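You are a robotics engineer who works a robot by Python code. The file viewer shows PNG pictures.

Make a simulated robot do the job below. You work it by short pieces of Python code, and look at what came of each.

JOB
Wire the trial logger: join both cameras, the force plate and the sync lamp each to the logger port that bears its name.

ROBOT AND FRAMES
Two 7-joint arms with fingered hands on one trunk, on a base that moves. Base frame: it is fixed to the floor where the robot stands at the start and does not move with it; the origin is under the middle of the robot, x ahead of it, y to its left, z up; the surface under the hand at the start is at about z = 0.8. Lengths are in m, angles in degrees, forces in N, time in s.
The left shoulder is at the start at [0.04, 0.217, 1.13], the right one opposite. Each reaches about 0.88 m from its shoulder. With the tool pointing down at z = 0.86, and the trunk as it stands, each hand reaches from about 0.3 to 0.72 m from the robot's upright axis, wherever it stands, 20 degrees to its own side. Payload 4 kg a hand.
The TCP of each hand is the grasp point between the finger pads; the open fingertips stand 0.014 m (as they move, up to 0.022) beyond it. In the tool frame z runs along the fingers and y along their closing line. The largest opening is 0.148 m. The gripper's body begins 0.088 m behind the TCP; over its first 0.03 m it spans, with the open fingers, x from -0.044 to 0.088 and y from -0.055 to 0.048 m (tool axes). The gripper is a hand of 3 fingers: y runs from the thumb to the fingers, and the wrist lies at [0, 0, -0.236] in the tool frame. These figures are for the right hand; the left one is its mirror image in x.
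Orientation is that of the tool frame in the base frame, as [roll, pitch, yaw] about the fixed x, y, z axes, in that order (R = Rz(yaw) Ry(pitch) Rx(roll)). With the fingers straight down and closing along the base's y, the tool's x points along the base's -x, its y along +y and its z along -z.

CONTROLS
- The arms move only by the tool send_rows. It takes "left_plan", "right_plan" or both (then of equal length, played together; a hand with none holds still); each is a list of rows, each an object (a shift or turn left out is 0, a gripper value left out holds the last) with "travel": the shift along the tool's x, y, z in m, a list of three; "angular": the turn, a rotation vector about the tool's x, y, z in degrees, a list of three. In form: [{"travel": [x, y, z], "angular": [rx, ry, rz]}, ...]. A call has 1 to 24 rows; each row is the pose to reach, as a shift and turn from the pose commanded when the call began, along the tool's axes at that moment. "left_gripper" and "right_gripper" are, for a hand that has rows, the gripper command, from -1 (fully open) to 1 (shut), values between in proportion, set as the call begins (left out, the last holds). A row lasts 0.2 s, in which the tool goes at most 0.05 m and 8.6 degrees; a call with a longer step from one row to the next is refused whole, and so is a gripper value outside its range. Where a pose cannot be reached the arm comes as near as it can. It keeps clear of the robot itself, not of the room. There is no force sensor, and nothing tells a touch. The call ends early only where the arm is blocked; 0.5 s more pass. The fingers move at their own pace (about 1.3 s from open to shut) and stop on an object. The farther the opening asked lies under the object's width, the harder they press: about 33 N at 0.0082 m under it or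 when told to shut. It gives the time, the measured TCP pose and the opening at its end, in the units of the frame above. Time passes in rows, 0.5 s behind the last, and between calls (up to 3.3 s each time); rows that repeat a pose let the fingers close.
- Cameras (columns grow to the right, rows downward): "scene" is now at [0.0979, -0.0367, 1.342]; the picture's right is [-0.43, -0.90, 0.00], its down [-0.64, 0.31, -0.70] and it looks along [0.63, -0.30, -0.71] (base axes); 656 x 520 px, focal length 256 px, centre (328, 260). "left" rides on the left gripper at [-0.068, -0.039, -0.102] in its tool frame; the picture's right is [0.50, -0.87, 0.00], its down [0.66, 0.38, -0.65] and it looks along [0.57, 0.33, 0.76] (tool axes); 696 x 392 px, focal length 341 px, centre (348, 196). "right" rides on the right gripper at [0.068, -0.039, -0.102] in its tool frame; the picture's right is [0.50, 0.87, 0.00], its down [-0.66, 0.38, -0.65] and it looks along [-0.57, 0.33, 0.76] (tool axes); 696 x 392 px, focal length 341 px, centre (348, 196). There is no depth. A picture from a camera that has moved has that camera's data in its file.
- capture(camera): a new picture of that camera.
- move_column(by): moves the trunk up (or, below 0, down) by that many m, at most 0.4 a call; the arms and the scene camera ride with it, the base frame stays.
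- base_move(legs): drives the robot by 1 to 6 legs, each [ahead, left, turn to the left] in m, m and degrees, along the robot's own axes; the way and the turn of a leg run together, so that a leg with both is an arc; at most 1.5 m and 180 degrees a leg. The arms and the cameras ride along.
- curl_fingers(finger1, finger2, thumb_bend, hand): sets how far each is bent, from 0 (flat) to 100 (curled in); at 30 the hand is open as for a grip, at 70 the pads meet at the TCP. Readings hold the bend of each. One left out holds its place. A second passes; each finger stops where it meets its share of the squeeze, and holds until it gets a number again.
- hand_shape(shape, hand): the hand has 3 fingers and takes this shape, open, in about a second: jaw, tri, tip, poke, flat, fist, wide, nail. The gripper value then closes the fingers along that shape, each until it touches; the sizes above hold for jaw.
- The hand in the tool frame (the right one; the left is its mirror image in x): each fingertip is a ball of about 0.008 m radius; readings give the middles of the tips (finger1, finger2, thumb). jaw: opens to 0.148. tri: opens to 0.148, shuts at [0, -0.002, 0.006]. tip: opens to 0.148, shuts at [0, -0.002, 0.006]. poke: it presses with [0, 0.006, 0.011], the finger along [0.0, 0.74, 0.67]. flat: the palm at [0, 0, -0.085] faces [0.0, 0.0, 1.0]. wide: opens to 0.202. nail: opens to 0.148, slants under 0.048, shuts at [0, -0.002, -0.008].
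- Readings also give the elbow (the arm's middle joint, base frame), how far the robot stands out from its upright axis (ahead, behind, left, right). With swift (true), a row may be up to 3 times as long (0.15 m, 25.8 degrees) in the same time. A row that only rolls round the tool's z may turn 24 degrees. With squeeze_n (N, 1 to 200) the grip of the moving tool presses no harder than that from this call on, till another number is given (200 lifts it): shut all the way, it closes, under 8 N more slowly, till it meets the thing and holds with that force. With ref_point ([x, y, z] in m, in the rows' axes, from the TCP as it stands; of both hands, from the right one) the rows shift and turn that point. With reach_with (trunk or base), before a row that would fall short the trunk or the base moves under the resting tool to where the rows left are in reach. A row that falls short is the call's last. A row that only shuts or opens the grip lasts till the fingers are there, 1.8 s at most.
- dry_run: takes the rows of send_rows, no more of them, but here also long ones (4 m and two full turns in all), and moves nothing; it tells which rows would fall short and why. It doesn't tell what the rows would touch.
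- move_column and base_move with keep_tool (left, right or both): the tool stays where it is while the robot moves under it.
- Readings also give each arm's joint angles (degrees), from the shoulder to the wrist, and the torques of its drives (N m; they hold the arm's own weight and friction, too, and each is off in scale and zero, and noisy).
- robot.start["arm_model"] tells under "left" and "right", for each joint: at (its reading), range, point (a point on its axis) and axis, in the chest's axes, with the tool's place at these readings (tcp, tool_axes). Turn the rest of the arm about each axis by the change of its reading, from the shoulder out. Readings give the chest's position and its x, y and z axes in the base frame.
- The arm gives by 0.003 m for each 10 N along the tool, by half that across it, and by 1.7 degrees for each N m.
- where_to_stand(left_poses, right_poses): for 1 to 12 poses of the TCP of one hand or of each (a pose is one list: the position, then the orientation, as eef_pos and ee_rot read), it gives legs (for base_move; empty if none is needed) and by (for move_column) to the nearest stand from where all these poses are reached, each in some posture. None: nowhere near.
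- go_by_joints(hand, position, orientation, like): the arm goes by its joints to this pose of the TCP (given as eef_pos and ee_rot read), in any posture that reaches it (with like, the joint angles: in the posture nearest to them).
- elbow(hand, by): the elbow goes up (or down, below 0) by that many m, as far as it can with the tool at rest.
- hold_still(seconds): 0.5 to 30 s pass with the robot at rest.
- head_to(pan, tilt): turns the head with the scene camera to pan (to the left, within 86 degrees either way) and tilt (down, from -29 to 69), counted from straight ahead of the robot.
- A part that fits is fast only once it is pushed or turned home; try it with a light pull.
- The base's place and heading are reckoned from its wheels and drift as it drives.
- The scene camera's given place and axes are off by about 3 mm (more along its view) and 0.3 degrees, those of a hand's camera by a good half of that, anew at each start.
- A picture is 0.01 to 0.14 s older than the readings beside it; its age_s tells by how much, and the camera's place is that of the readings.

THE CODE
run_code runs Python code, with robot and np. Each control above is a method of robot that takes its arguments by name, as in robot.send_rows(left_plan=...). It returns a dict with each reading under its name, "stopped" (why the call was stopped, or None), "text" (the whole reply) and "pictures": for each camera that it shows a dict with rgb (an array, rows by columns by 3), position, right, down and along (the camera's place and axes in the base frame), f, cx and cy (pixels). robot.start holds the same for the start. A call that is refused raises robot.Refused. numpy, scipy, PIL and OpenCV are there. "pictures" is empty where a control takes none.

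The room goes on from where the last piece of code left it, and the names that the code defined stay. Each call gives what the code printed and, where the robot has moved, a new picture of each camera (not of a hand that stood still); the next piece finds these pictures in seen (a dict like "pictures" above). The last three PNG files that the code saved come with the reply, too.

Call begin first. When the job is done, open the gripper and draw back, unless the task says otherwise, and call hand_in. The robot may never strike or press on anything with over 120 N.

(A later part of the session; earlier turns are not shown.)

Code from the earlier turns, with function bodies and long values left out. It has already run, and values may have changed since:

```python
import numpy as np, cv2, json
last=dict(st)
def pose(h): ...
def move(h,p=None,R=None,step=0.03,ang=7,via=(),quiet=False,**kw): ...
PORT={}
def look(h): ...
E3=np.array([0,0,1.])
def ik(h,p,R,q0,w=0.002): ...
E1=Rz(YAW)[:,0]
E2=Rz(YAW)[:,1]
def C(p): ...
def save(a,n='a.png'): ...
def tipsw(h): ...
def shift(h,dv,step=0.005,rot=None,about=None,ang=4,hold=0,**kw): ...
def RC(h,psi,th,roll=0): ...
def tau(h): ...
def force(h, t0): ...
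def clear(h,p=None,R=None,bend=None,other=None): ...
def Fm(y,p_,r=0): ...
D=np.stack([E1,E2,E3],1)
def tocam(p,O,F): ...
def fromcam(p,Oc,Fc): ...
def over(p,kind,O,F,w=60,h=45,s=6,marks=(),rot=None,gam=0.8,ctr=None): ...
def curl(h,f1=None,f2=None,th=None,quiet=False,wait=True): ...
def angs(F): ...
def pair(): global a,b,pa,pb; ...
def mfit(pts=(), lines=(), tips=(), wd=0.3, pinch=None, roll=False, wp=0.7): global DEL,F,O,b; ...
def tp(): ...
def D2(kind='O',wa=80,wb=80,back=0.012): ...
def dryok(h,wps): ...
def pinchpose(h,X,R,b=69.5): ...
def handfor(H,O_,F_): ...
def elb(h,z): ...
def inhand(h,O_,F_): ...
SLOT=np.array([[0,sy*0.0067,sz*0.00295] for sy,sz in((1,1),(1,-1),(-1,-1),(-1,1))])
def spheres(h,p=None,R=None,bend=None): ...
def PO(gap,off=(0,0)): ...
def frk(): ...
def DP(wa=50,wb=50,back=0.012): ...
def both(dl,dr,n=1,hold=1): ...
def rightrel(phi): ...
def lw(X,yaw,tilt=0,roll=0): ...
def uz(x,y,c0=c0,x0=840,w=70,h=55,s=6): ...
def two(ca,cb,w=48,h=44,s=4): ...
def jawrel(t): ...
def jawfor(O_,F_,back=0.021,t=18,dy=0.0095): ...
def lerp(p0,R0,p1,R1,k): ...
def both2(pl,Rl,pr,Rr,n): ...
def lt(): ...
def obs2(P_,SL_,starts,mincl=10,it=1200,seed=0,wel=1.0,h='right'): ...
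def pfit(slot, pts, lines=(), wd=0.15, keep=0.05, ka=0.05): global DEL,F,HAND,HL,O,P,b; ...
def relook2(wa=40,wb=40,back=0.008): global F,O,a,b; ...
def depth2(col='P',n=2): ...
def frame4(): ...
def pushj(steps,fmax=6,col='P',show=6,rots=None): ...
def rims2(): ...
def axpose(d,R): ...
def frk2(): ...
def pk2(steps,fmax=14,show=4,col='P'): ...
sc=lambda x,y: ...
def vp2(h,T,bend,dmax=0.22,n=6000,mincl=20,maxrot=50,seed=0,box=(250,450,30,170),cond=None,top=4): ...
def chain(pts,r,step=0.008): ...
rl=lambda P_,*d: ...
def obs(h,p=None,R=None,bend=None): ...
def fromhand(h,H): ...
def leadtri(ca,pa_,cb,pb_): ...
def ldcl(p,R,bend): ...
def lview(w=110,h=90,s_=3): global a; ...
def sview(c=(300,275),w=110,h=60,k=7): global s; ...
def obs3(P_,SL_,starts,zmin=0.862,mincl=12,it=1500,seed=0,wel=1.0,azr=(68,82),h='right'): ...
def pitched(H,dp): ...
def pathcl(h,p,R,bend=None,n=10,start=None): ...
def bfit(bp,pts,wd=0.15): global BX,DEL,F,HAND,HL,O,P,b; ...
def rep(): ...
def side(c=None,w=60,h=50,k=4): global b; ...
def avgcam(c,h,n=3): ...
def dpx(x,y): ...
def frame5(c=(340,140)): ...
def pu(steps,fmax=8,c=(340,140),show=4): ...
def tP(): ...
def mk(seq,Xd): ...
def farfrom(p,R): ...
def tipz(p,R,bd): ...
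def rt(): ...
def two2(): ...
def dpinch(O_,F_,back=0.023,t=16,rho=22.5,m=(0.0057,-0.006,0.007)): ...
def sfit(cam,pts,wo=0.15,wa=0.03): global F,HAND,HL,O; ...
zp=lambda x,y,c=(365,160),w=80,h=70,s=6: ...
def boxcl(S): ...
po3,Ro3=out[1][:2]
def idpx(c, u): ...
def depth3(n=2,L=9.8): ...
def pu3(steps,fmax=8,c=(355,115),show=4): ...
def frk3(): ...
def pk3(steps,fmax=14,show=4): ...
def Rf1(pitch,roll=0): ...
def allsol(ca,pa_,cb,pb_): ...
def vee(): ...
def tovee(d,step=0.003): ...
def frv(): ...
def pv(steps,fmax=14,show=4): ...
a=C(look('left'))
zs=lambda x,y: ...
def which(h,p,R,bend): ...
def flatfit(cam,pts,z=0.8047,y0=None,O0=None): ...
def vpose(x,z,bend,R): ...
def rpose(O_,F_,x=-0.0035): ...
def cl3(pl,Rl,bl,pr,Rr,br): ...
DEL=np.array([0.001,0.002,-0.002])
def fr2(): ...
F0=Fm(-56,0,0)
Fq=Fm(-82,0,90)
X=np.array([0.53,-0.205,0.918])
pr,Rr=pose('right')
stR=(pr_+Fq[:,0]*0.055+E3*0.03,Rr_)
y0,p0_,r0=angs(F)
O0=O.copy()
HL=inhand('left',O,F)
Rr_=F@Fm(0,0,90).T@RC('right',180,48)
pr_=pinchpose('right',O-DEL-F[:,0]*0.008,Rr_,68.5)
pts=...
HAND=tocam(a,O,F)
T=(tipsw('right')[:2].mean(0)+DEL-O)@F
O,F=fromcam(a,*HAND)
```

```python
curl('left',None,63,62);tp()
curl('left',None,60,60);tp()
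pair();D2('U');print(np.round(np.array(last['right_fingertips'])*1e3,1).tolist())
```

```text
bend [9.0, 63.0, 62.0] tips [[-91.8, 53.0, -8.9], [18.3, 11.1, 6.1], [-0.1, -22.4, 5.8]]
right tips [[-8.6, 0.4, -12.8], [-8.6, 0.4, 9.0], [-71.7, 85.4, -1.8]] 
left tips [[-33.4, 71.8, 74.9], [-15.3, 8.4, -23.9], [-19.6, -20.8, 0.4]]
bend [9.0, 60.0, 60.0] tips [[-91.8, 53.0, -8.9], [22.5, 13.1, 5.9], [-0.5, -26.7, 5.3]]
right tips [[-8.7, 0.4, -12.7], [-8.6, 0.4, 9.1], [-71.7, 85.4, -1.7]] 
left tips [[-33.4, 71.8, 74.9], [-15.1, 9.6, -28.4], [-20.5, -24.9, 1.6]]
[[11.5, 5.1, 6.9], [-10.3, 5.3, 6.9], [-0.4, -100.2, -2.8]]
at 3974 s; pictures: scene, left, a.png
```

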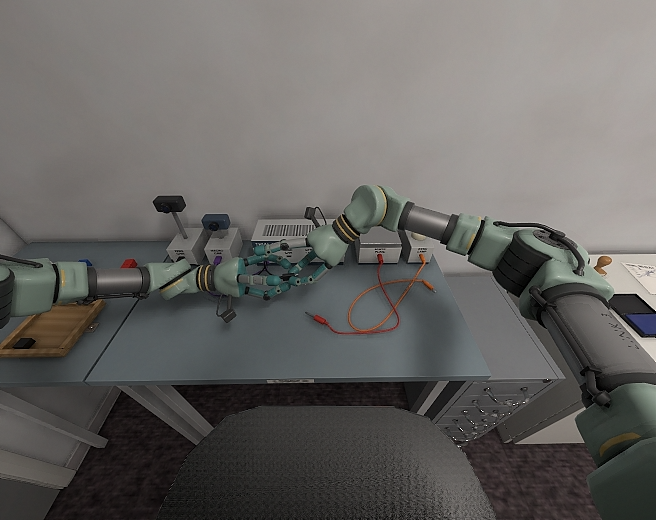

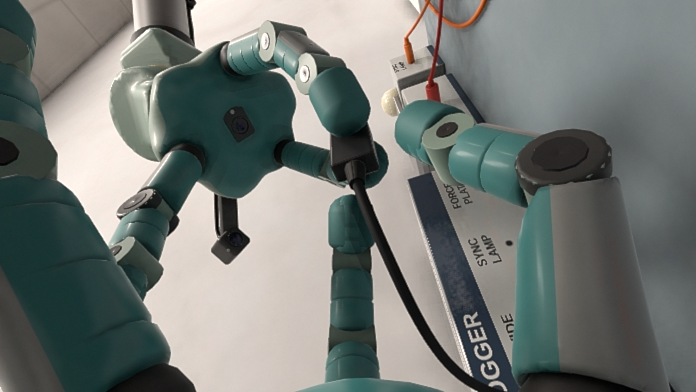

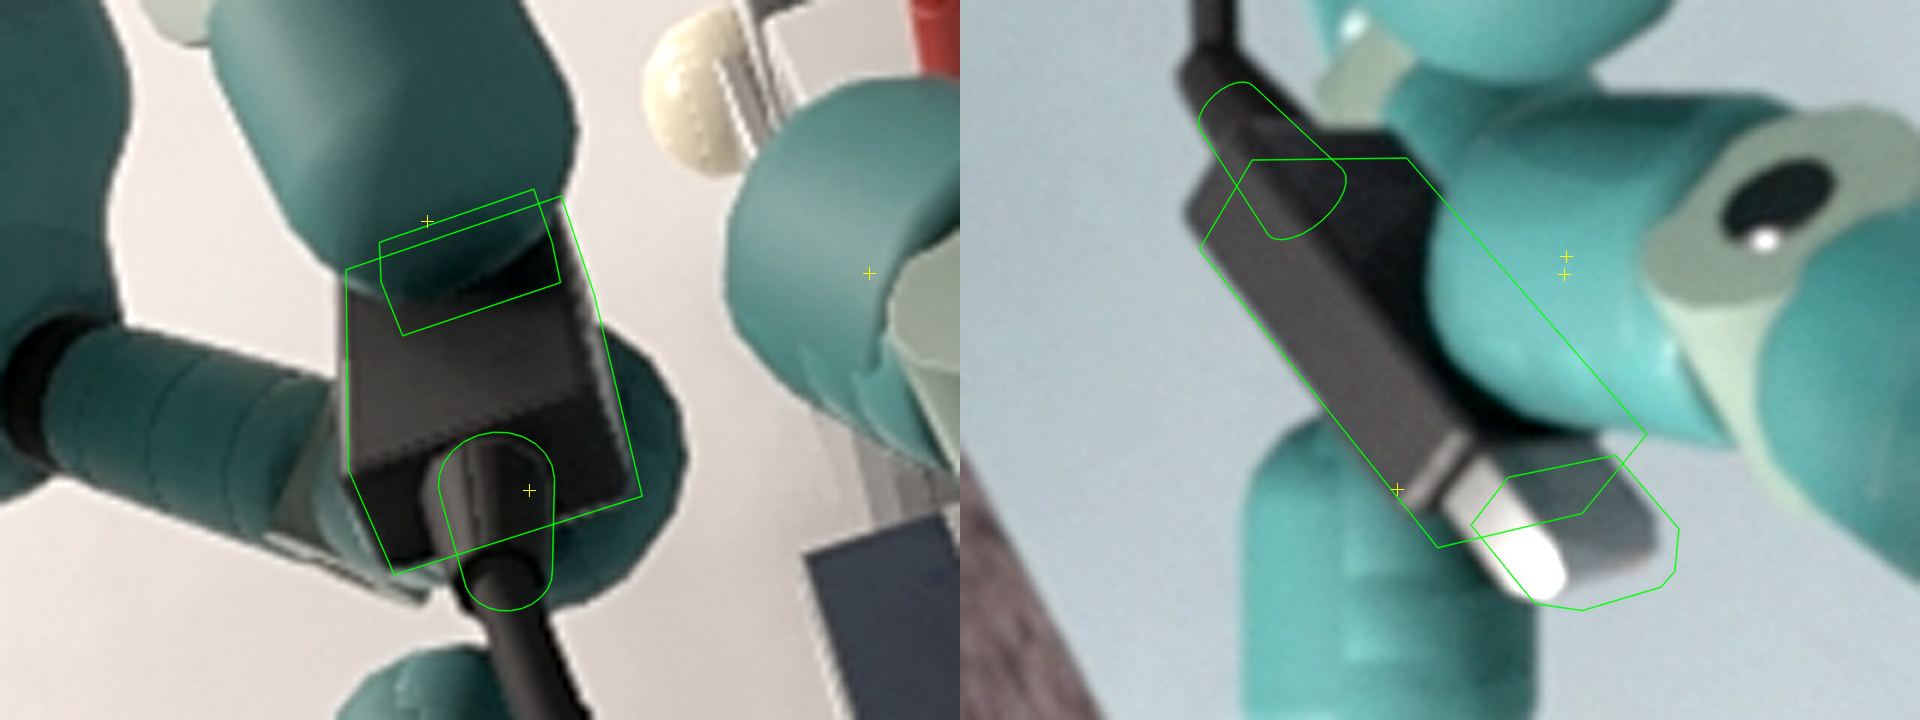

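```python
pts=[(346,475,(-28,7.5,3.6)),(560,200,(0,-7.5,3.6)),(632,492,(-28,-7.5,-3.6)),(385,570,(-28,7.5,-3.6)),(497,583,(-38,0,0),0.7),
(1477,437,(0,7.5,-3.6)),(1412,512,(0,7.5,3.6)),(1183,212,(-28,7.5,3.6)),(1243,125,(-28,7.5,-3.6)),(1393,130,(-28,-7.5,-3.6)),(1538,585,(9.8,5.8,0)),(1657,550,(9.8,-6,-2.25)),(1200,62,(-38,0,0),0.6)]
mfit(pts,tips=[(420,150,0.2)],pinch=None,roll=True,wd=0.3)
HR=inhand('right',O,F);print(DEL)
mm=(0.0057,-0.006,0.007)
p2,R2=dpinch(O,F,back=0.0235,t=17,rho=22.5,m=mm)
p1,R1=pose('left')
wp=[(p1-F[:,0]*0.012,R1),(p2-F[:,0]*0.016,R2)]
print(dryok('left',wp+[(p2,R2)]),pathcl('left',*wp[1],start=wp[0]),clear('left',p2,R2))
move('left',*wp[0],step=0.004);move('left',*wp[1],step=0.004,ang=3);print(last['left_elbow'])
O,F=fromhand('right',HR);pair();D2('U');tp()
```

```text
d [-1.1 -1.7  0.5] dO [-2.2  1.4  0.2] ypr [-83.    0.1  90.5] res [ 0.8  0.4 -2.2 -2.  -0.7  0.8  1.2  0.   0.9  0.4 -1.1  0.5 -0.2  0.1  0.6 -0.9 -1.3  0.7 -2.  -0.2  1.1  0.8  2.  -1.8  1.2  0.8 -0.3  1.6]
right tips [[-6.1, 0.6, -13.3], [-5.0, 0.8, 8.5], [-68.6, 85.7, 0.2]] 
left tips [[-28.3, 72.0, 73.8], [-14.9, 9.1, -29.8], [-18.9, -25.2, 0.6]]
[-0.0022  0.004   0.0011]
True {'desk': 26, 'L1': 113, 'other': 11} {'desk': 26, 'L1': 154, 'other': 15}
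left at [ 0.5335 -0.1656  0.9212] err mm [ 1.2 -0.1  0.4] deg [0. 0. 0.] q [86.9, 47.9, -122.9, 87.1, -137.1, -59.6, -106.7]
left at [ 0.5159 -0.157   0.9224] err mm [-1.5 -0.9 -0.4] deg [0.2 0.3 0. ] q [69.1, 59.9, -101.8, 107.5, -129.2, -31.5, -170.9]
[0.2854, 0.2639, 1.051]
right tips [[-6.1, 0.5, -13.4], [-5.0, 0.7, 8.4], [-68.6, 85.6, 0.1]] 
left tips [[-20.7, 17.6, 113.5], [-42.0, 23.8, -6.5], [-41.0, -21.8, -0.3]]
at 3979 s; pictures: scene, left, a.png
```

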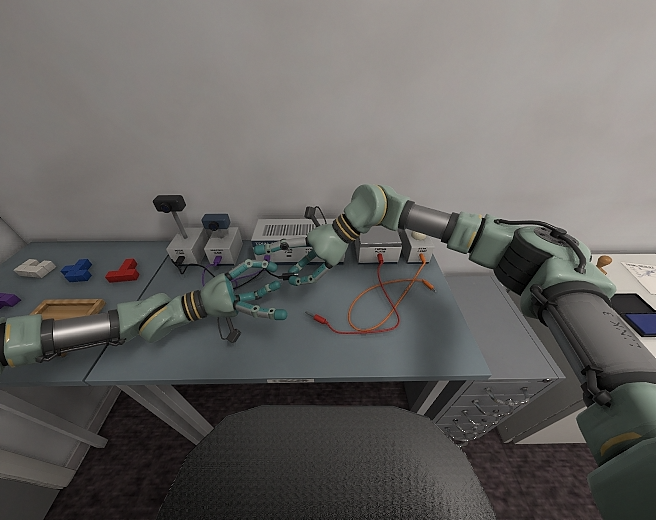

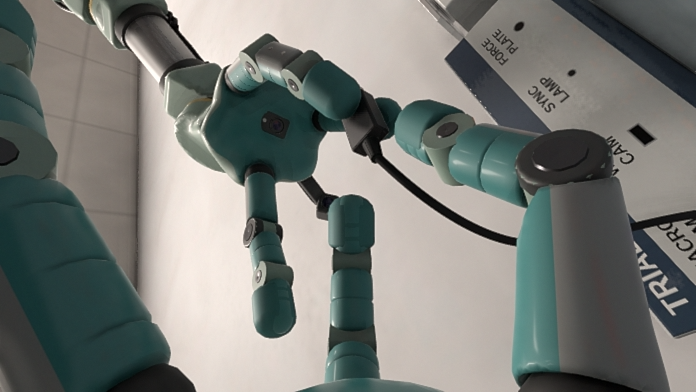

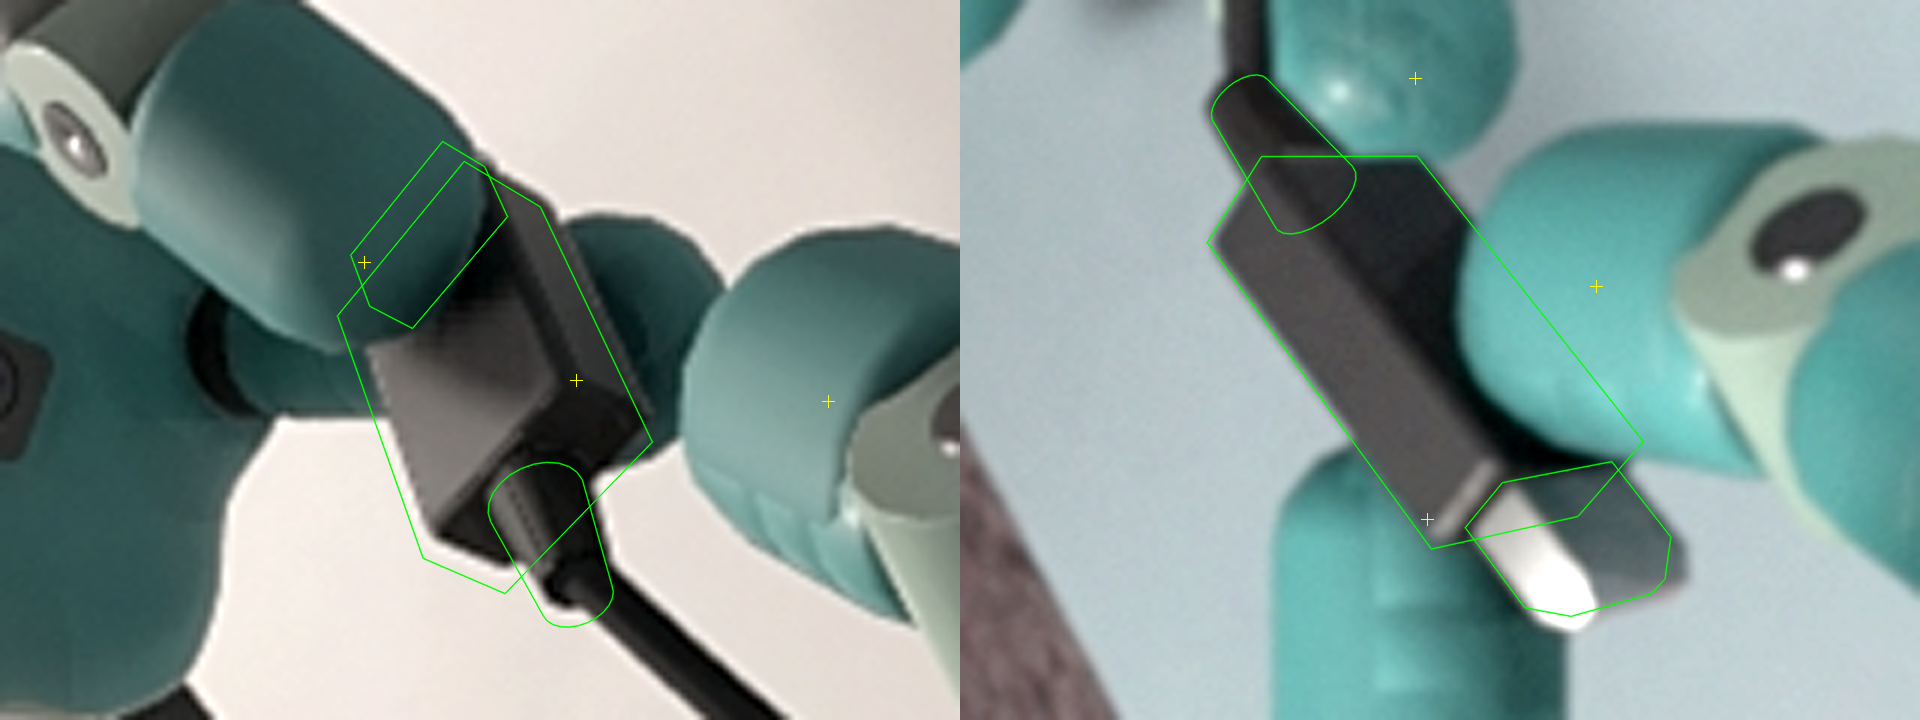

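```python
pts=[(435,535,(-28,7.5,3.6)),(566,380,(-28,-7.5,3.6)),(652,415,(-28,-7.5,-3.6)),(503,567,(-28,7.5,-3.6)),(545,200,(0,-7.5,-3.6)),(580,585,(-38,0,0),0.7),
(1497,463,(0,7.5,-3.6)),(1435,542,(0,7.5,3.6)),(1212,240,(-28,7.5,3.6)),(1272,152,(-28,7.5,-3.6)),(1420,158,(-28,-7.5,-3.6)),(1570,612,(9.8,5.8,0)),(1688,575,(9.8,-6,-2.25)),(1232,90,(-38,0,0),0.6)]
mfit(pts,tips=[(1400,70,0.3)],pinch=None,roll=True,wd=0.3)
HR=inhand('right',O,F)
p2,R2=dpinch(O,F,back=0.0235,t=16,rho=21,m=mm)
move('left',p2-F[:,0]*0.003,R2,step=0.003,ang=2)
curl('left',None,64,62)
O,F=fromhand('right',HR);pair();D2('U');tp()
```

```text
d [-0.3 -1.  -1.1] dO [ 0.  -0.9 -0.6] ypr [-82.4   1.3  89.8] res [ 0.2  0.1  1.   0.3 -0.9  1.   1.3  0.2 -2.  -0.8  0.3 -1.1 -0.1  0.2  0.2 -0.6  0.6 -0.9 -1.2  0.7 -1.4  0.4 -0.1  0.7  1.3 -1.   1.1  1.1  0.1 -0.2]
right tips [[-5.9, 0.3, -13.1], [-5.0, 0.2, 8.7], [-66.8, 86.5, 0.7]] 
left tips [[-22.4, 17.4, 113.4], [-42.3, 25.3, -6.6], [-42.3, -20.3, -0.9]]
left at [ 0.5178 -0.1691  0.9218] err mm [ 0.2  0.7 -0.2] deg [-0.1 -0.1 -0.1] q [64.4, 58.1, -96.0, 106.5, -132.7, -30.4, -167.0]
bend [9.0, 64.0, 62.0] tips [[-91.8, 53.0, -8.9], [16.6, 9.5, 6.5], [0.5, -22.9, 5.8]]
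right tips [[-5.9, 0.3, -13.1], [-5.0, 0.2, 8.7], [-66.8, 86.5, 0.7]] 
left tips [[-12.0, 19.7, 112.0], [-29.0, 18.3, -4.6], [-28.7, -17.8, -1.2]]
at 3983 s; pictures: scene, left, a.png
```

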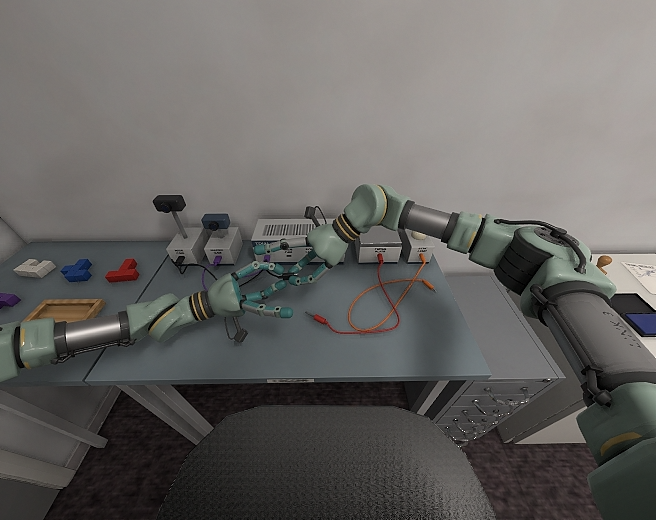

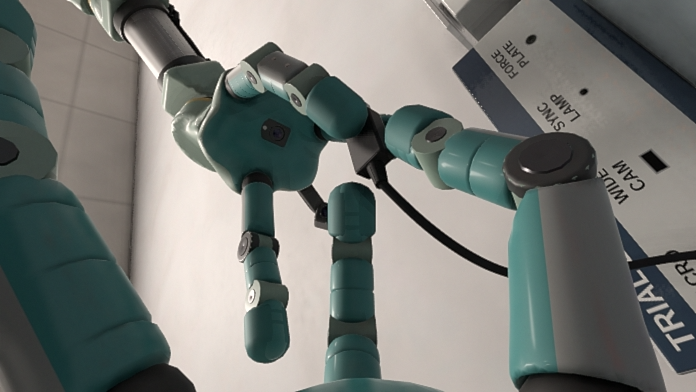

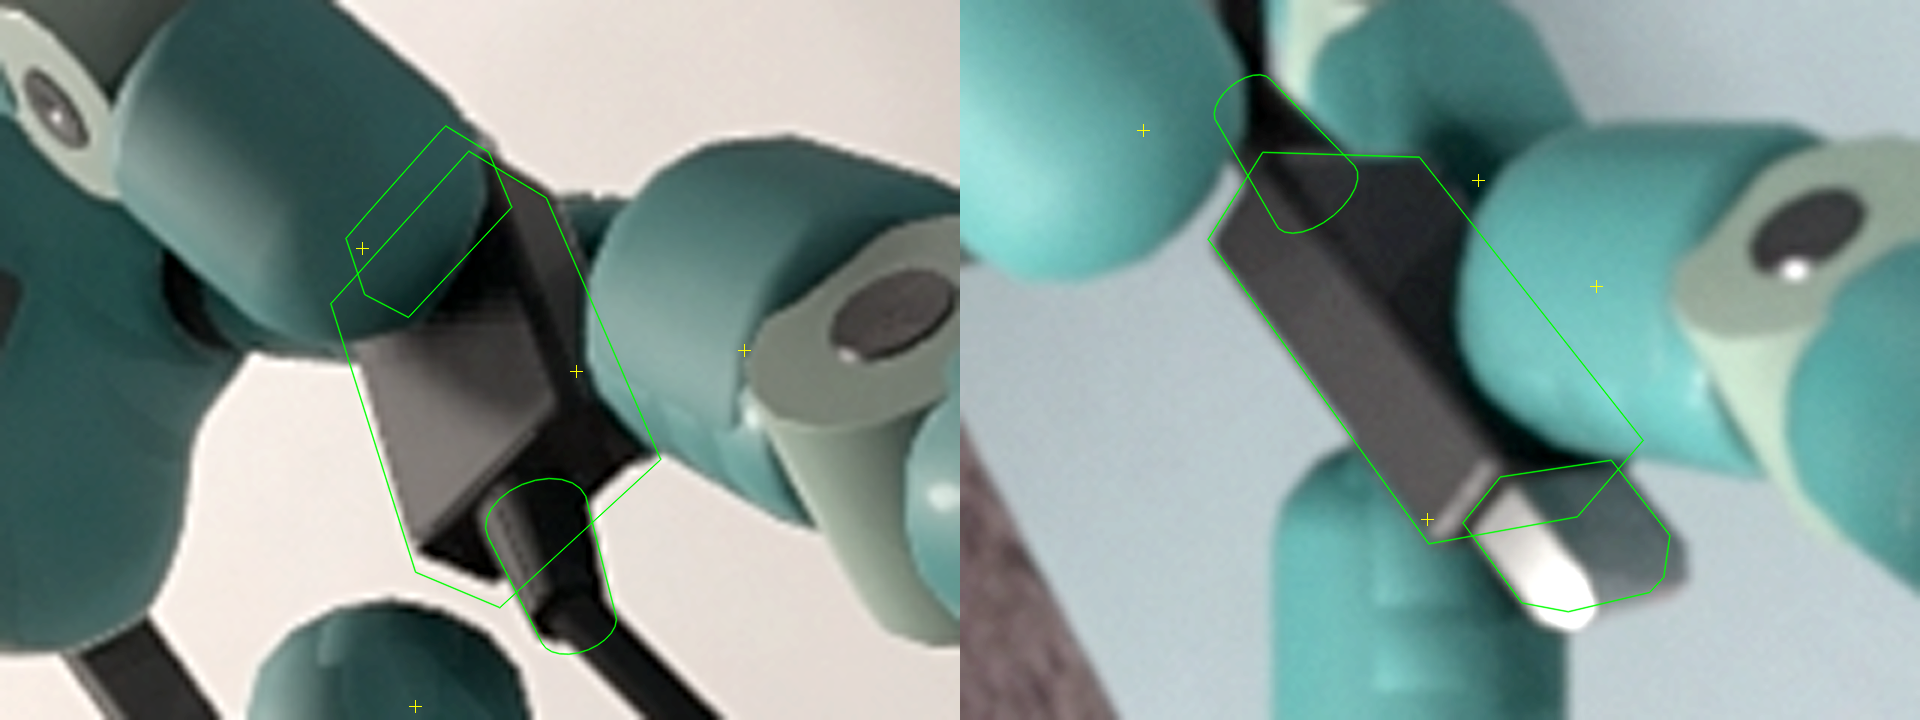

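```python
shift('left',F@np.array([0.0045,-0.0006,0.0014]),step=0.002,squeeze_n=16)
curl('left',None,66,63.3);tp()
curl('left',None,68,64.6);tp()
O,F=fromhand('right',HR);pair();D2('U');print(np.round(np.array(last['left_fingertips'])*1e3,1).tolist())
```

```text
bend [9.0, 66.0, 63.0] tips [[-91.8, 53.0, -8.9], [13.3, 7.6, 4.8], [-0.3, -20.8, 6.2]]
right tips [[-6.0, 0.3, -13.1], [-5.1, 0.2, 8.7], [-67.0, 86.4, 0.7]] 
left tips [[-7.8, 20.0, 113.0], [-25.8, 15.6, -0.8], [-23.7, -15.8, 1.1]]
bend [9.0, 67.0, 64.0] tips [[-91.8, 53.0, -8.9], [10.5, 7.0, 7.1], [-0.3, -19.1, 5.9]]
right tips [[-5.6, 0.2, -13.1], [-4.1, -0.2, 8.7], [-66.8, 86.2, 0.6]] 
left tips [[-6.0, 18.6, 114.4], [-21.3, 12.6, 2.3], [-22.1, -15.6, 3.3]]
[[-91.8, 53.0, -8.9], [10.5, 7.0, 7.1], [-0.3, -19.1, 5.9]]
at 3989 s; pictures: scene, left, a.png
```

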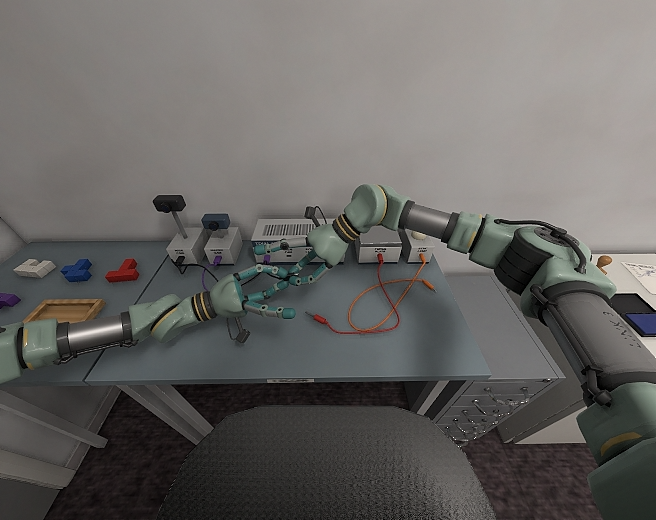

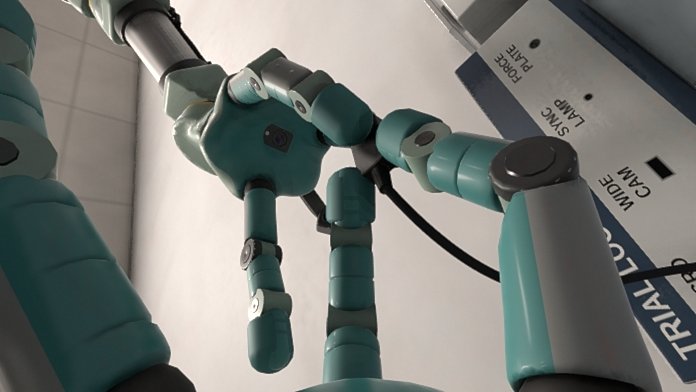

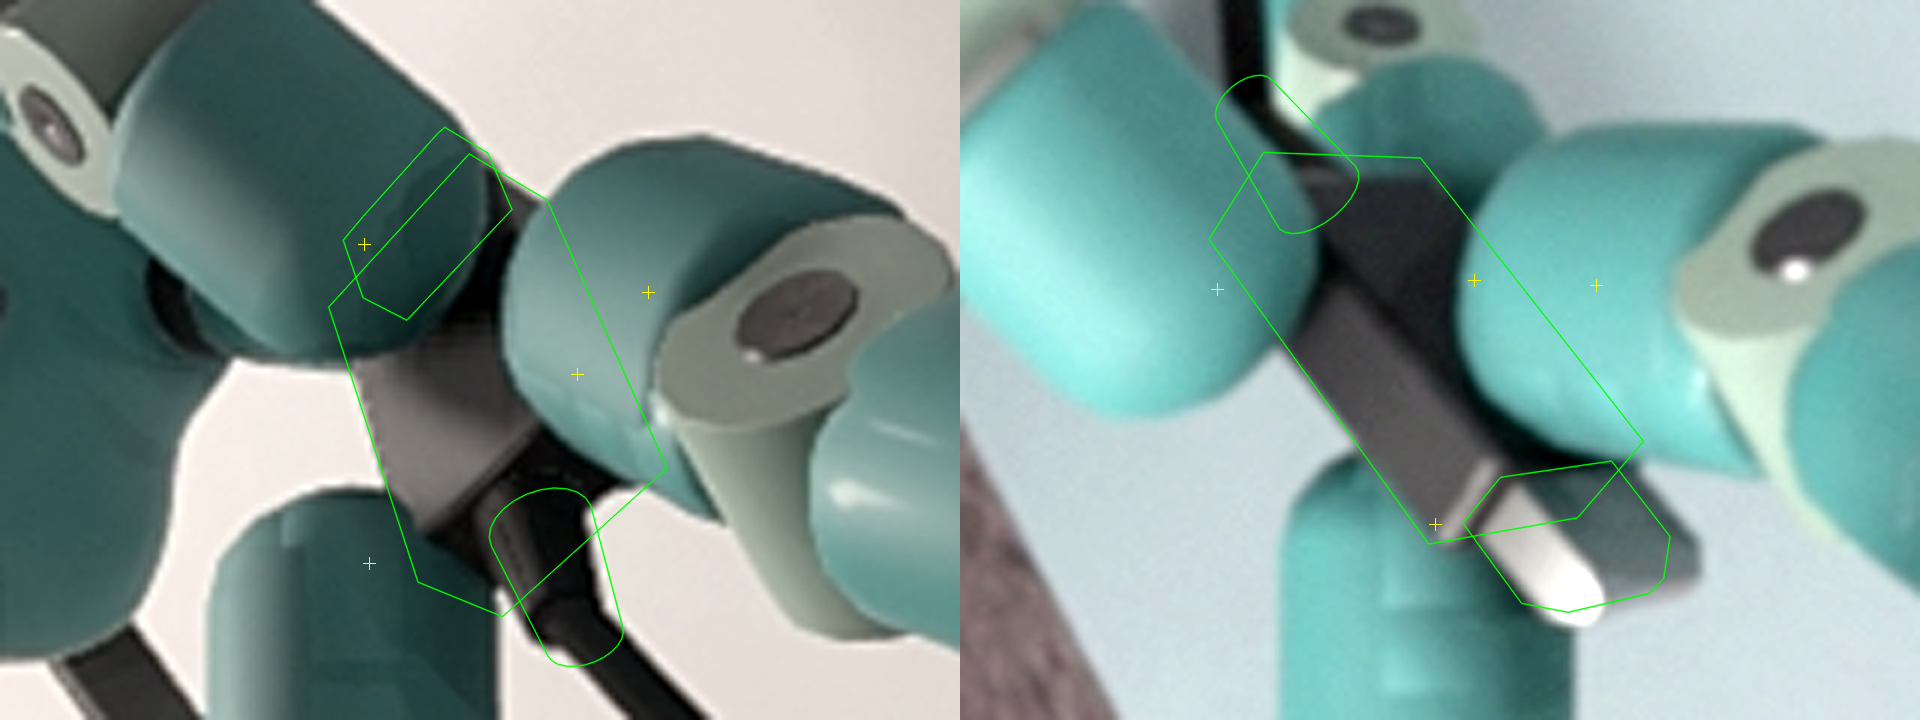

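```python
curl('left',None,69.3,65.1)
curl('right',66,66,None);curl('right',62.5,62.5,None)
print(np.round(np.array(last['left_fingertips'])*1e3,1).tolist())
pr,Rr=pose('right');shift('right',-Rr[:,2]*0.010+F[:,0]*0.018,step=0.005)
print(np.round(np.array(last['left_fingertips'])*1e3,1).tolist())
pair();D2('U')
```

```text
bend [9.0, 67.0, 66.0] tips [[-91.8, 53.0, -8.9], [11.2, 7.9, 6.8], [0.0, -18.5, 7.2]]
bend [66.0, 66.0, 30.0] tips [[12.6, 7.1, 6.6], [-12.8, 7.3, 6.4], [-0.4, -100.2, -2.8]]
bend [62.0, 62.0, 30.0] tips [[20.2, 11.5, 6.3], [-20.8, 12.1, 6.4], [-0.4, -100.2, -2.8]]
[[-91.8, 53.0, -8.9], [11.2, 7.9, 6.8], [0.0, -18.5, 7.2]]
[[-91.8, 53.0, -8.9], [11.2, 7.9, 6.8], [0.0, -18.5, 7.2]]
at 3997 s; pictures: scene, right, a.png
```

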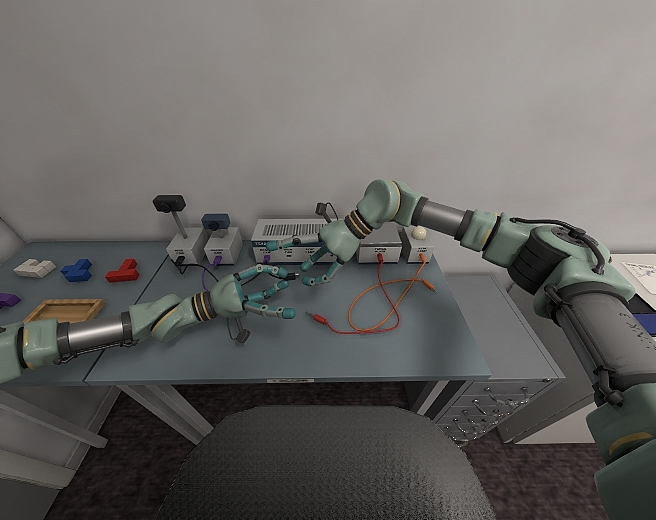

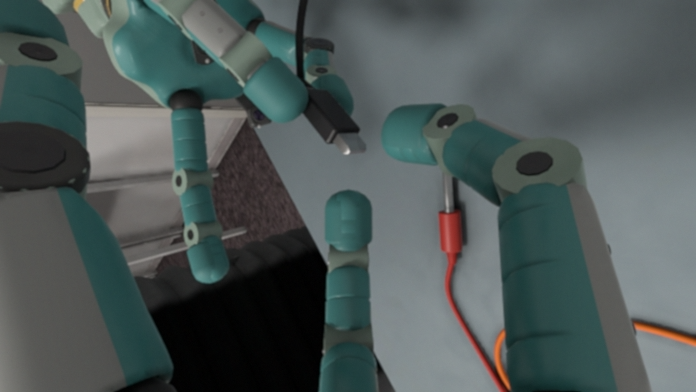

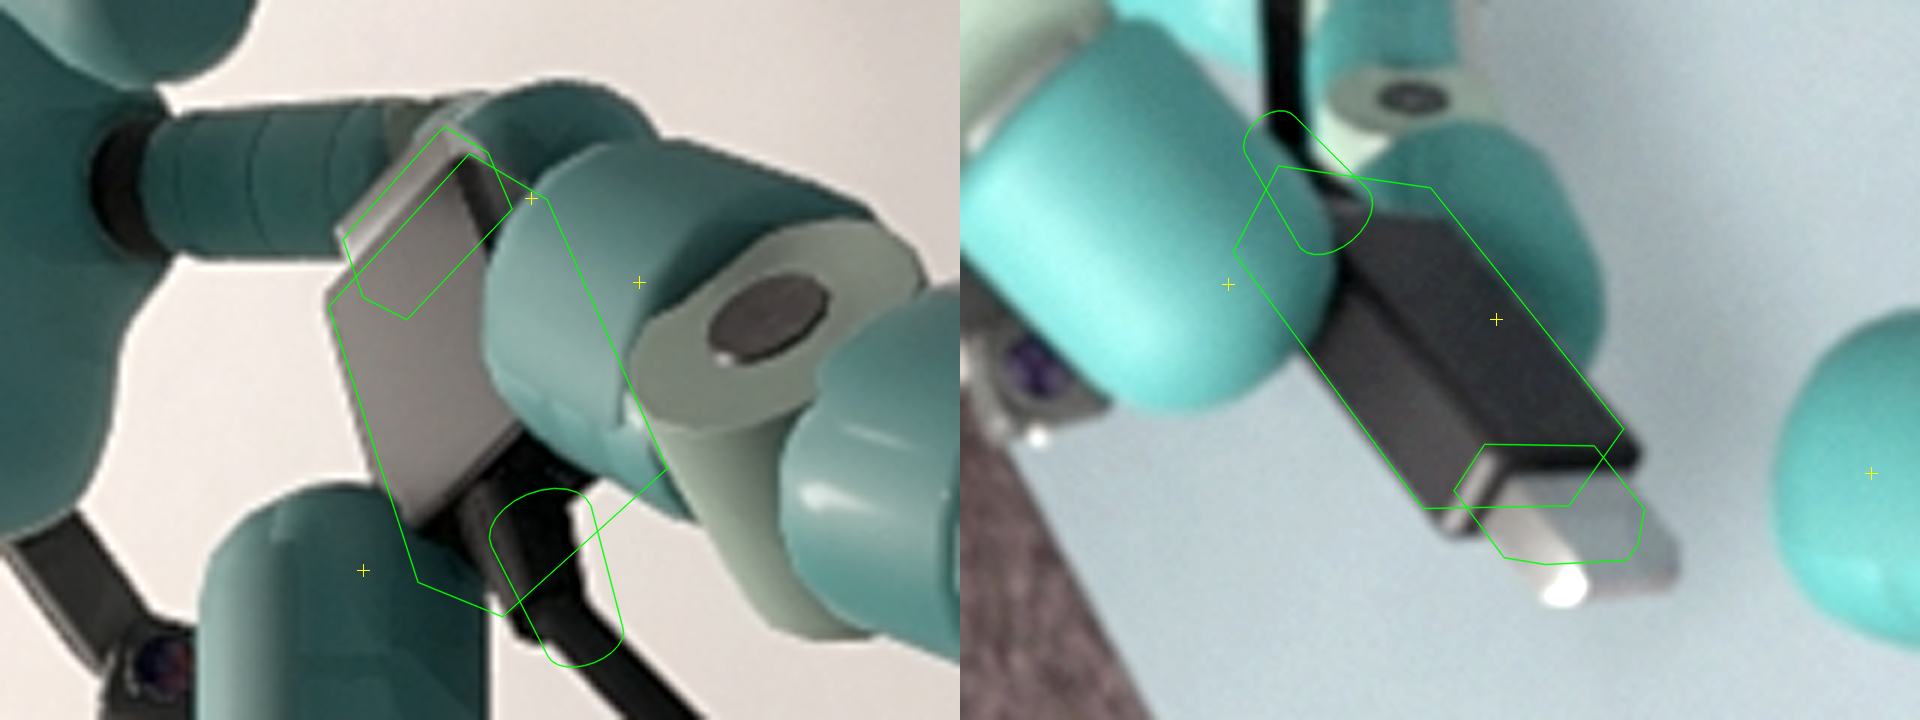

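```python
pts=[(325,296,(0,7.5,3.6)),(457,163,(0,-7.5,3.6)),(408,527,(-28,7.5,3.6)),(335,230,(9.8,6,2.25)),(443,118,(9.8,-6,2.25)),(555,620,(-38,0,0),0.7),
(1503,449,(0,7.5,-3.6)),(1452,535,(0,7.5,3.6)),(1642,452,(0,-7.5,-3.6)),(1445,218,(-28,-7.5,-3.6)),(1565,590,(9.8,5.8,0)),(1680,572,(9.8,-6,-2.25))]
mfit(pts,tips=[(1215,300,0.3),(1490,300,0.2)],roll=True,wd=0.25)
HL=inhand('left',O,F);HAND=tocam(a,O,F);P=PORT['L2'].copy();print(P);rep()
shift('right',-E2*0.08+E3*0.04,step=0.015)
curl('right',68,68,68)
y0,p0_,r0=angs(F);O0=O.copy();Xend=PO(75,(0,70))
WP=[];q=np.array(last['left_joint angles'])
for yw,ro,s_ in [(-80,65,0),(-76,40,0.05),(-70,15,0.1),(-60,0,0.2),(-45,0,0.4),(-30,0,0.6),(-15,0,0.8),(0,0,1)]:
    p_,R_=handfor(HL,O0+(Xend-O0)*s_,Fm(yw,0,ro));WP.append((p_,R_));q,e_,m_=ik('left',p_,R_,q);print(yw,ro,np.round(q),round(e_,3),round(m_),clear('left',p_,R_))
print(dryok('left',WP))
```

```text
d [ 3.1 -2.   1.5] dO [ 4.7 -6.1  3.6] ypr [-79.5   3.3  91.9] res [ 1.1  0.6  0.6  0.1  0.2  2.9 -0.4 -1.5 -2.1 -0.5  0.3 -2.6 -1.4  1.  -0.4 -0.1 -0.1  0.4 -0.6  0.6  0.2  0.1  2.5 -2.2 -0.1 -0.1 -0.4  1. ]
right tips [[20.1, -1.1, -19.1], [19.9, 0.1, 21.9], [-43.0, 92.4, -3.3]] 
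left tips [[-17.8, 20.1, 117.4], [-27.7, 11.2, 4.6], [-28.1, -17.4, 6.5]]
[ 0.6945 -0.1788  0.8412]
z in D [ 0.97 -0.04 -0.22] y [0.11 0.94 0.32] {'desk': 22, 'L1': 24, 'other': -20}
bend [68.0, 68.0, 68.0] tips [[11.0, 6.0, 6.1], [-10.6, 6.3, 5.7], [0.0, -12.4, 5.8]]
-80 65 [  81.   57. -111.  108. -136.  -25. -135.] 0.0 28 {'desk': 76, 'L1': 149, 'other': 104}
-76 40 [  90.   55. -120.  108. -132.  -24. -110.] 0.0 27 {'desk': 89, 'L1': 138, 'other': 90}
-70 15 [  94.   54. -123.  108. -131.  -23.  -85.] 0.0 24 {'desk': 106, 'L1': 135, 'other': 90}
-60 0 [  86.   58. -113.  113. -118.  -12.  -89.] 0.0 31 {'desk': 102, 'L1': 136, 'other': 104}
-45 0 [  27.   45.  -34.  122. -139.   39. -114.] 0.0 22 {'desk': 99, 'L1': 134, 'other': 106}
-30 0 [  14.   15.   -8.  128. -164.   71. -136.] 0.054 0 {'desk': 97, 'L1': 126, 'other': 104}
-15 0 [   7.  -15.   12.  125. -164.   69. -168.] 0.552 0 {'desk': 95, 'L1': 116, 'other': 91}
0 0 [   4.  -23.   12.  120. -164.   48. -168.] 0.845 0 {'desk': 92, 'L1': 104, 'other': 53}
True
at 4002 s; pictures: scene, right
```

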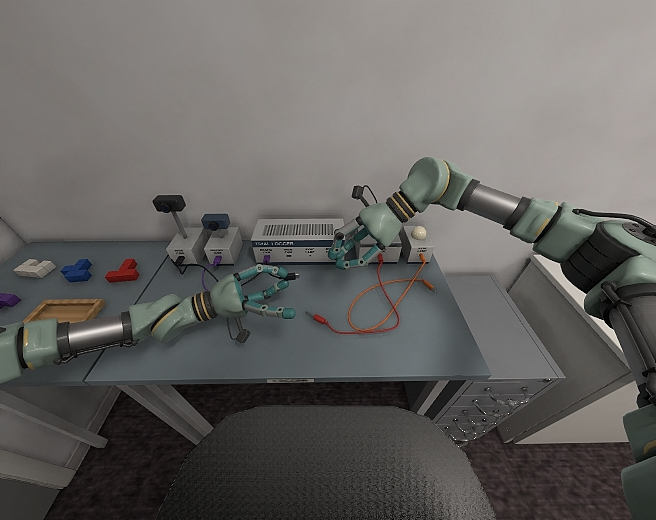

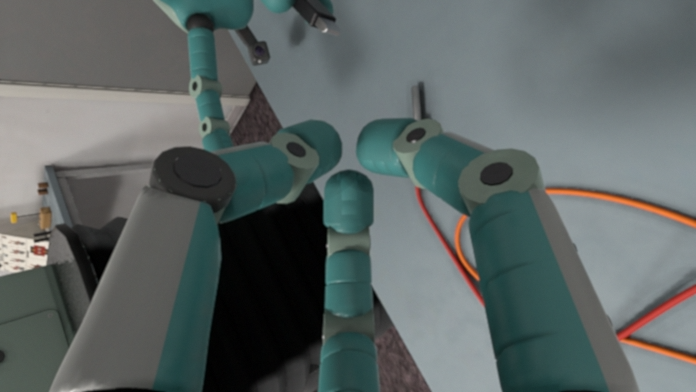

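```python
WP=[]
for yw,pt,ro,s_ in [(-80,2,65,0),(-76,4,40,0.05),(-70,8,15,0.1),(-60,10,0,0.2),(-45,8,0,0.4),(-30,4,0,0.6),(-15,0,0,0.8),(0,0,0,1)]:
    WP.append(handfor(HL,O0+(Xend-O0)*s_,Fm(yw,pt,ro)))
for k,w in enumerate(WP):
    move('left',*w,step=0.01,ang=4)
    if last['left_elbow'][2]<1.05: elb('left',1.08)
    print('   ',last['left_elbow'],np.round(np.array(last['left_fingertips'])[1:]*1e3,1).tolist())
    if last.get('stopped') or last['left_joint angles'][5]>0: break
```

```text
left at [ 0.5166 -0.1765  0.9295] err mm [-0.8 -1.4  1.8] deg [ 0.1 -0.   0.2] q [79.1, 57.5, -109.6, 108.5, -133.1, -26.5, -137.6]
    [0.3049, 0.2514, 1.0817] [[11.2, 7.9, 6.8], [0.0, -18.5, 7.2]]
left at [ 0.5232 -0.1726  0.9303] err mm [ 0.4  0.8 -0.3] deg [-0.1 -0.3  0.1] q [85.7, 56.2, -117.3, 107.3, -128.9, -28.9, -113.2]
    [0.3134, 0.2494, 1.101] [[11.2, 7.9, 6.8], [0.0, -18.5, 7.2]]
left at [ 0.5281 -0.1711  0.9308] err mm [-0.3 -0.2  0.5] deg [ 0.1  0.4 -0.4] q [90.3, 54.6, -124.2, 106.1, -119.6, -35.2, -91.6]
    [0.3195, 0.2423, 1.1064] [[11.2, 7.9, 6.8], [0.0, -18.5, 7.2]]
left at [ 0.5349 -0.1662  0.9279] err mm [ 1.1  1.9 -0.5] deg [-0.1 -0.2  0.1] q [82.7, 57.0, -116.5, 109.7, -106.3, -30.7, -95.3]
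    [0.3086, 0.2504, 1.0799] [[11.2, 7.9, 6.8], [0.0, -18.5, 7.2]]
left at [ 0.5431 -0.1662  0.9279] err mm [ 1.3 -0.2  0.6] deg [-0.3  0.1  0.5] q [74.8, 58.1, -107.1, 120.7, -49.8, -31.3, -152.0]
    [0.2956, 0.2591, 1.0578] [[11.2, 7.9, 6.8], [0.0, -18.5, 7.2]]
left at [ 0.55   -0.1672  0.9271] err mm [-1.7 -1.3 -0.3] deg [ 0.2 -0.3 -0.4] q [81.0, 52.2, -115.0, 128.7, -16.2, -58.7, -163.9]
    [0.3283, 0.2315, 1.075] [[11.2, 7.9, 6.8], [0.0, -18.5, 7.2]]
left at [ 0.5641 -0.1675  0.9281] err mm [ 0.2 -0.7  0.7] deg [-0.  -0.1  0.1] q [81.0, 43.3, -112.3, 131.9, 10.1, -88.5, -159.6]
    [0.3639, 0.1881, 1.0711] [[11.2, 7.9, 6.8], [0.0, -18.5, 7.2]]
left at [ 0.5778 -0.1671  0.9244] err mm [ 0.3  1.  -0.7] deg [ 0.2  0.3 -0. ] q [72.8, 34.6, -101.4, 128.6, 27.1, -114.9, -152.9]
  elbow [0.395, 0.1199, 1.071] [83.3, 31.9, -114.3, 128.7, 32.0, -117.5, -140.3]
    [0.395, 0.1199, 1.071] [[11.2, 7.9, 6.8], [0.0, -18.5, 7.2]]
at 4016 s; pictures: scene, left
```

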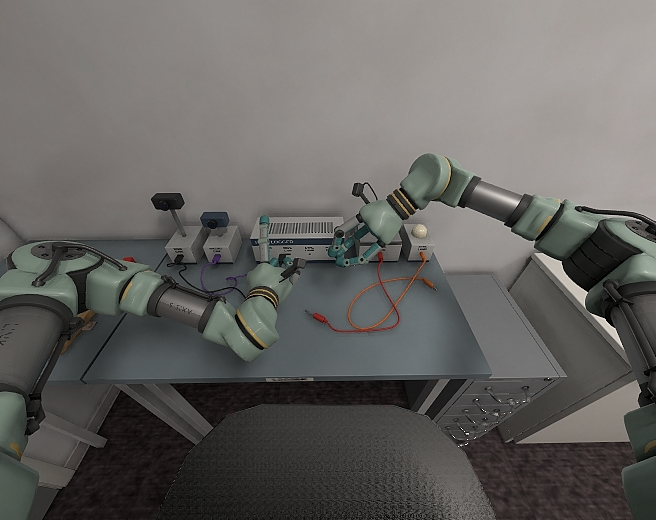

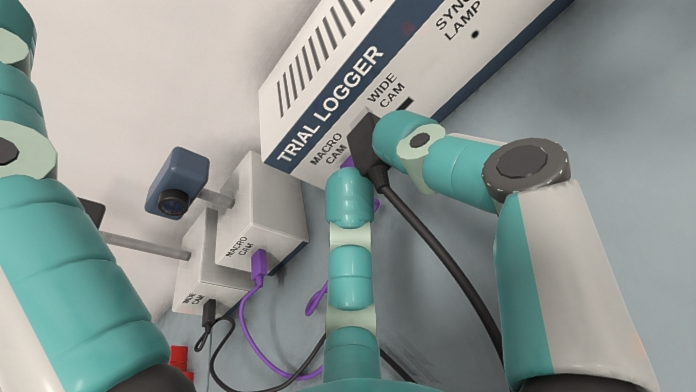

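```python
a=C(look('left'));O,F=fromcam(a,*HAND)
SL_=np.vstack([spheres('left',*handfor(HL,PO(g),D),None) for g in (-5,10,25)]+[spheres('left',*handfor(HL,PO(35,(0,45)),D),None)]+[spheres('left',*handfor(HL,PO(25,(0,-5)),D),(64,68,68))])
print([ (g,clear('left',*handfor(HL,PO(g),D)),obs('left',*handfor(HL,PO(g),D))) for g in (-5,15)])
dP=P-PORT['WC2']
out=obs3(P,SL_,[(po3+dP,Ro3,(68,68,68)),(po3+dP-E1*0.01,Ro3,(68,68,68))],zmin=0.858,it=1200)
save(over(a,'U',O,F,w=80,h=60,s=6,marks=list(P+SLOT@D.T),rot=False),'a.png')
```

```text
[(-5, {'desk': 22, 'L1': 23, 'other': 50}, 12), (15, {'desk': 22, 'L1': 43, 'other': 48}, 19)]
178 [ 0.581 -0.271  0.884] (68, 68, 68) d 0.221 az 81 el 11 [81. 67.] cl 12 z [-0.35  0.72 -0.61] [ 80.   7. -85.  30. -80. 108. -18.] 0.0 28
177 [ 0.58  -0.272  0.883] (68, 68, 68) d 0.221 az 81 el 11 [81. 57.] cl 12 z [-0.32  0.72 -0.62] [ 80.  10. -84.  36. -79. 103. -16.] 0.0 33
at 4017 s; pictures: scene, a.png
```

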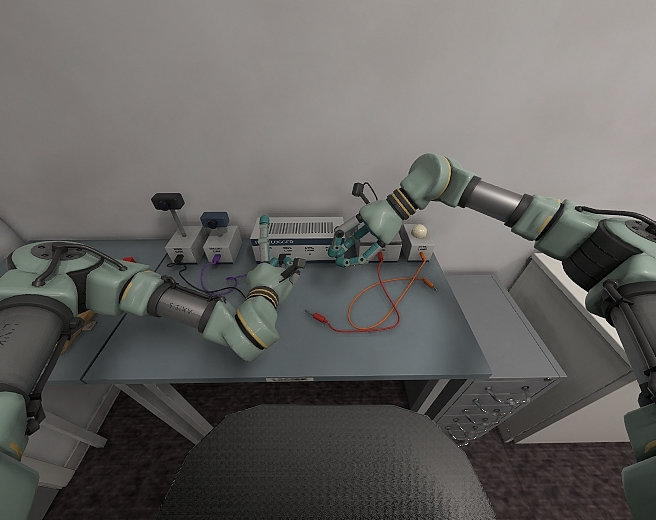

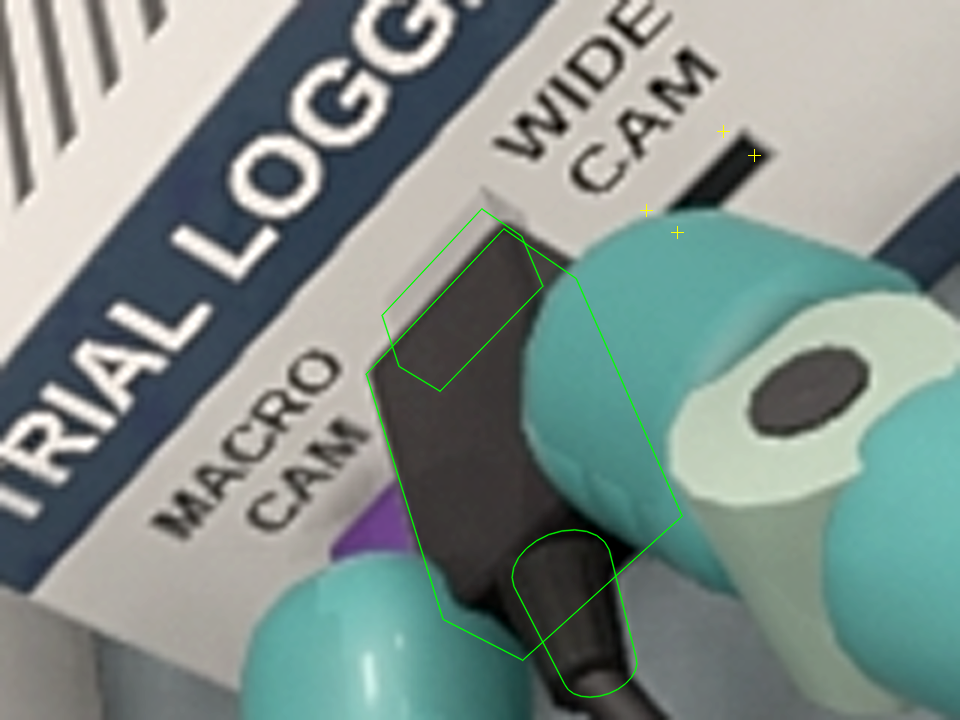

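```python
po4,Ro4=out[1][:2]
mid4=(po4+E3*0.05-E2*0.025-E1*0.02,Ro4)
move('left',*handfor(HL,PO(40,(0,35)),D),step=0.008,ang=2)
ok=dryok('right',[mid4,(po4,Ro4)]);c1,c2=pathcl('right',*mid4),pathcl('right',po4,Ro4,start=mid4);print(ok,c1,c2)
if ok and min(c1.values())>15 and min(c2.values())>8:
    move('right',*mid4,step=0.02,ang=5);move('right',po4,Ro4,step=0.01)
    t0=tau('left')
    move('left',*handfor(HL,PO(28,(0,12)),D),step=0.005,ang=2)
    move('left',*handfor(HL,PO(14,(-1,0)),D),step=0.004,ang=2)
    print(np.round(force('left',t0),1))
    pair();O,F=fromcam(a,*HAND);DP(wa=60,wb=48,back=0.016)
```

```text
left at [ 0.6123 -0.1694  0.89  ] err mm [-0.1  1.8 -0.1] deg [-0.3 -0.1  0. ] q [82.6, 30.0, -118.2, 118.9, 24.4, -107.3, -140.3]
True {'desk': 108, 'L1': 83, 'other': 39, 'FP': 53} {'desk': 58, 'FP': 13, 'other': 35}
right at [ 0.5594 -0.2952  0.9297] err mm [ 1.7 -0.3 -3.4] deg [-0.1 -0.1 -0.2] q [87.2, 20.1, -93.7, 55.2, -65.7, 93.7, -5.6]
right at [ 0.5771 -0.2718  0.8854] err mm [-2.7 -0.1  2.3] deg [-0.1 -0.  -0.2] q [83.2, 12.0, -94.8, 41.5, -66.5, 96.4, -13.2]
left at [ 0.6238 -0.1726  0.8671] err mm [-0.5 -0.3 -0. ] deg [-0.2 -0.1  0. ] q [81.1, 28.4, -119.8, 113.9, 21.2, -103.8, -139.6]
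left at [ 0.6386 -0.1765  0.8543] err mm [ 0.4 -2.  -0.8] deg [ 0.2 -0.   0. ] q [80.9, 27.0, -120.9, 109.6, 19.5, -100.0, -139.8]
[0.4 0.1 0.1]
at 4030 s; pictures: scene, right, left, a.png
```

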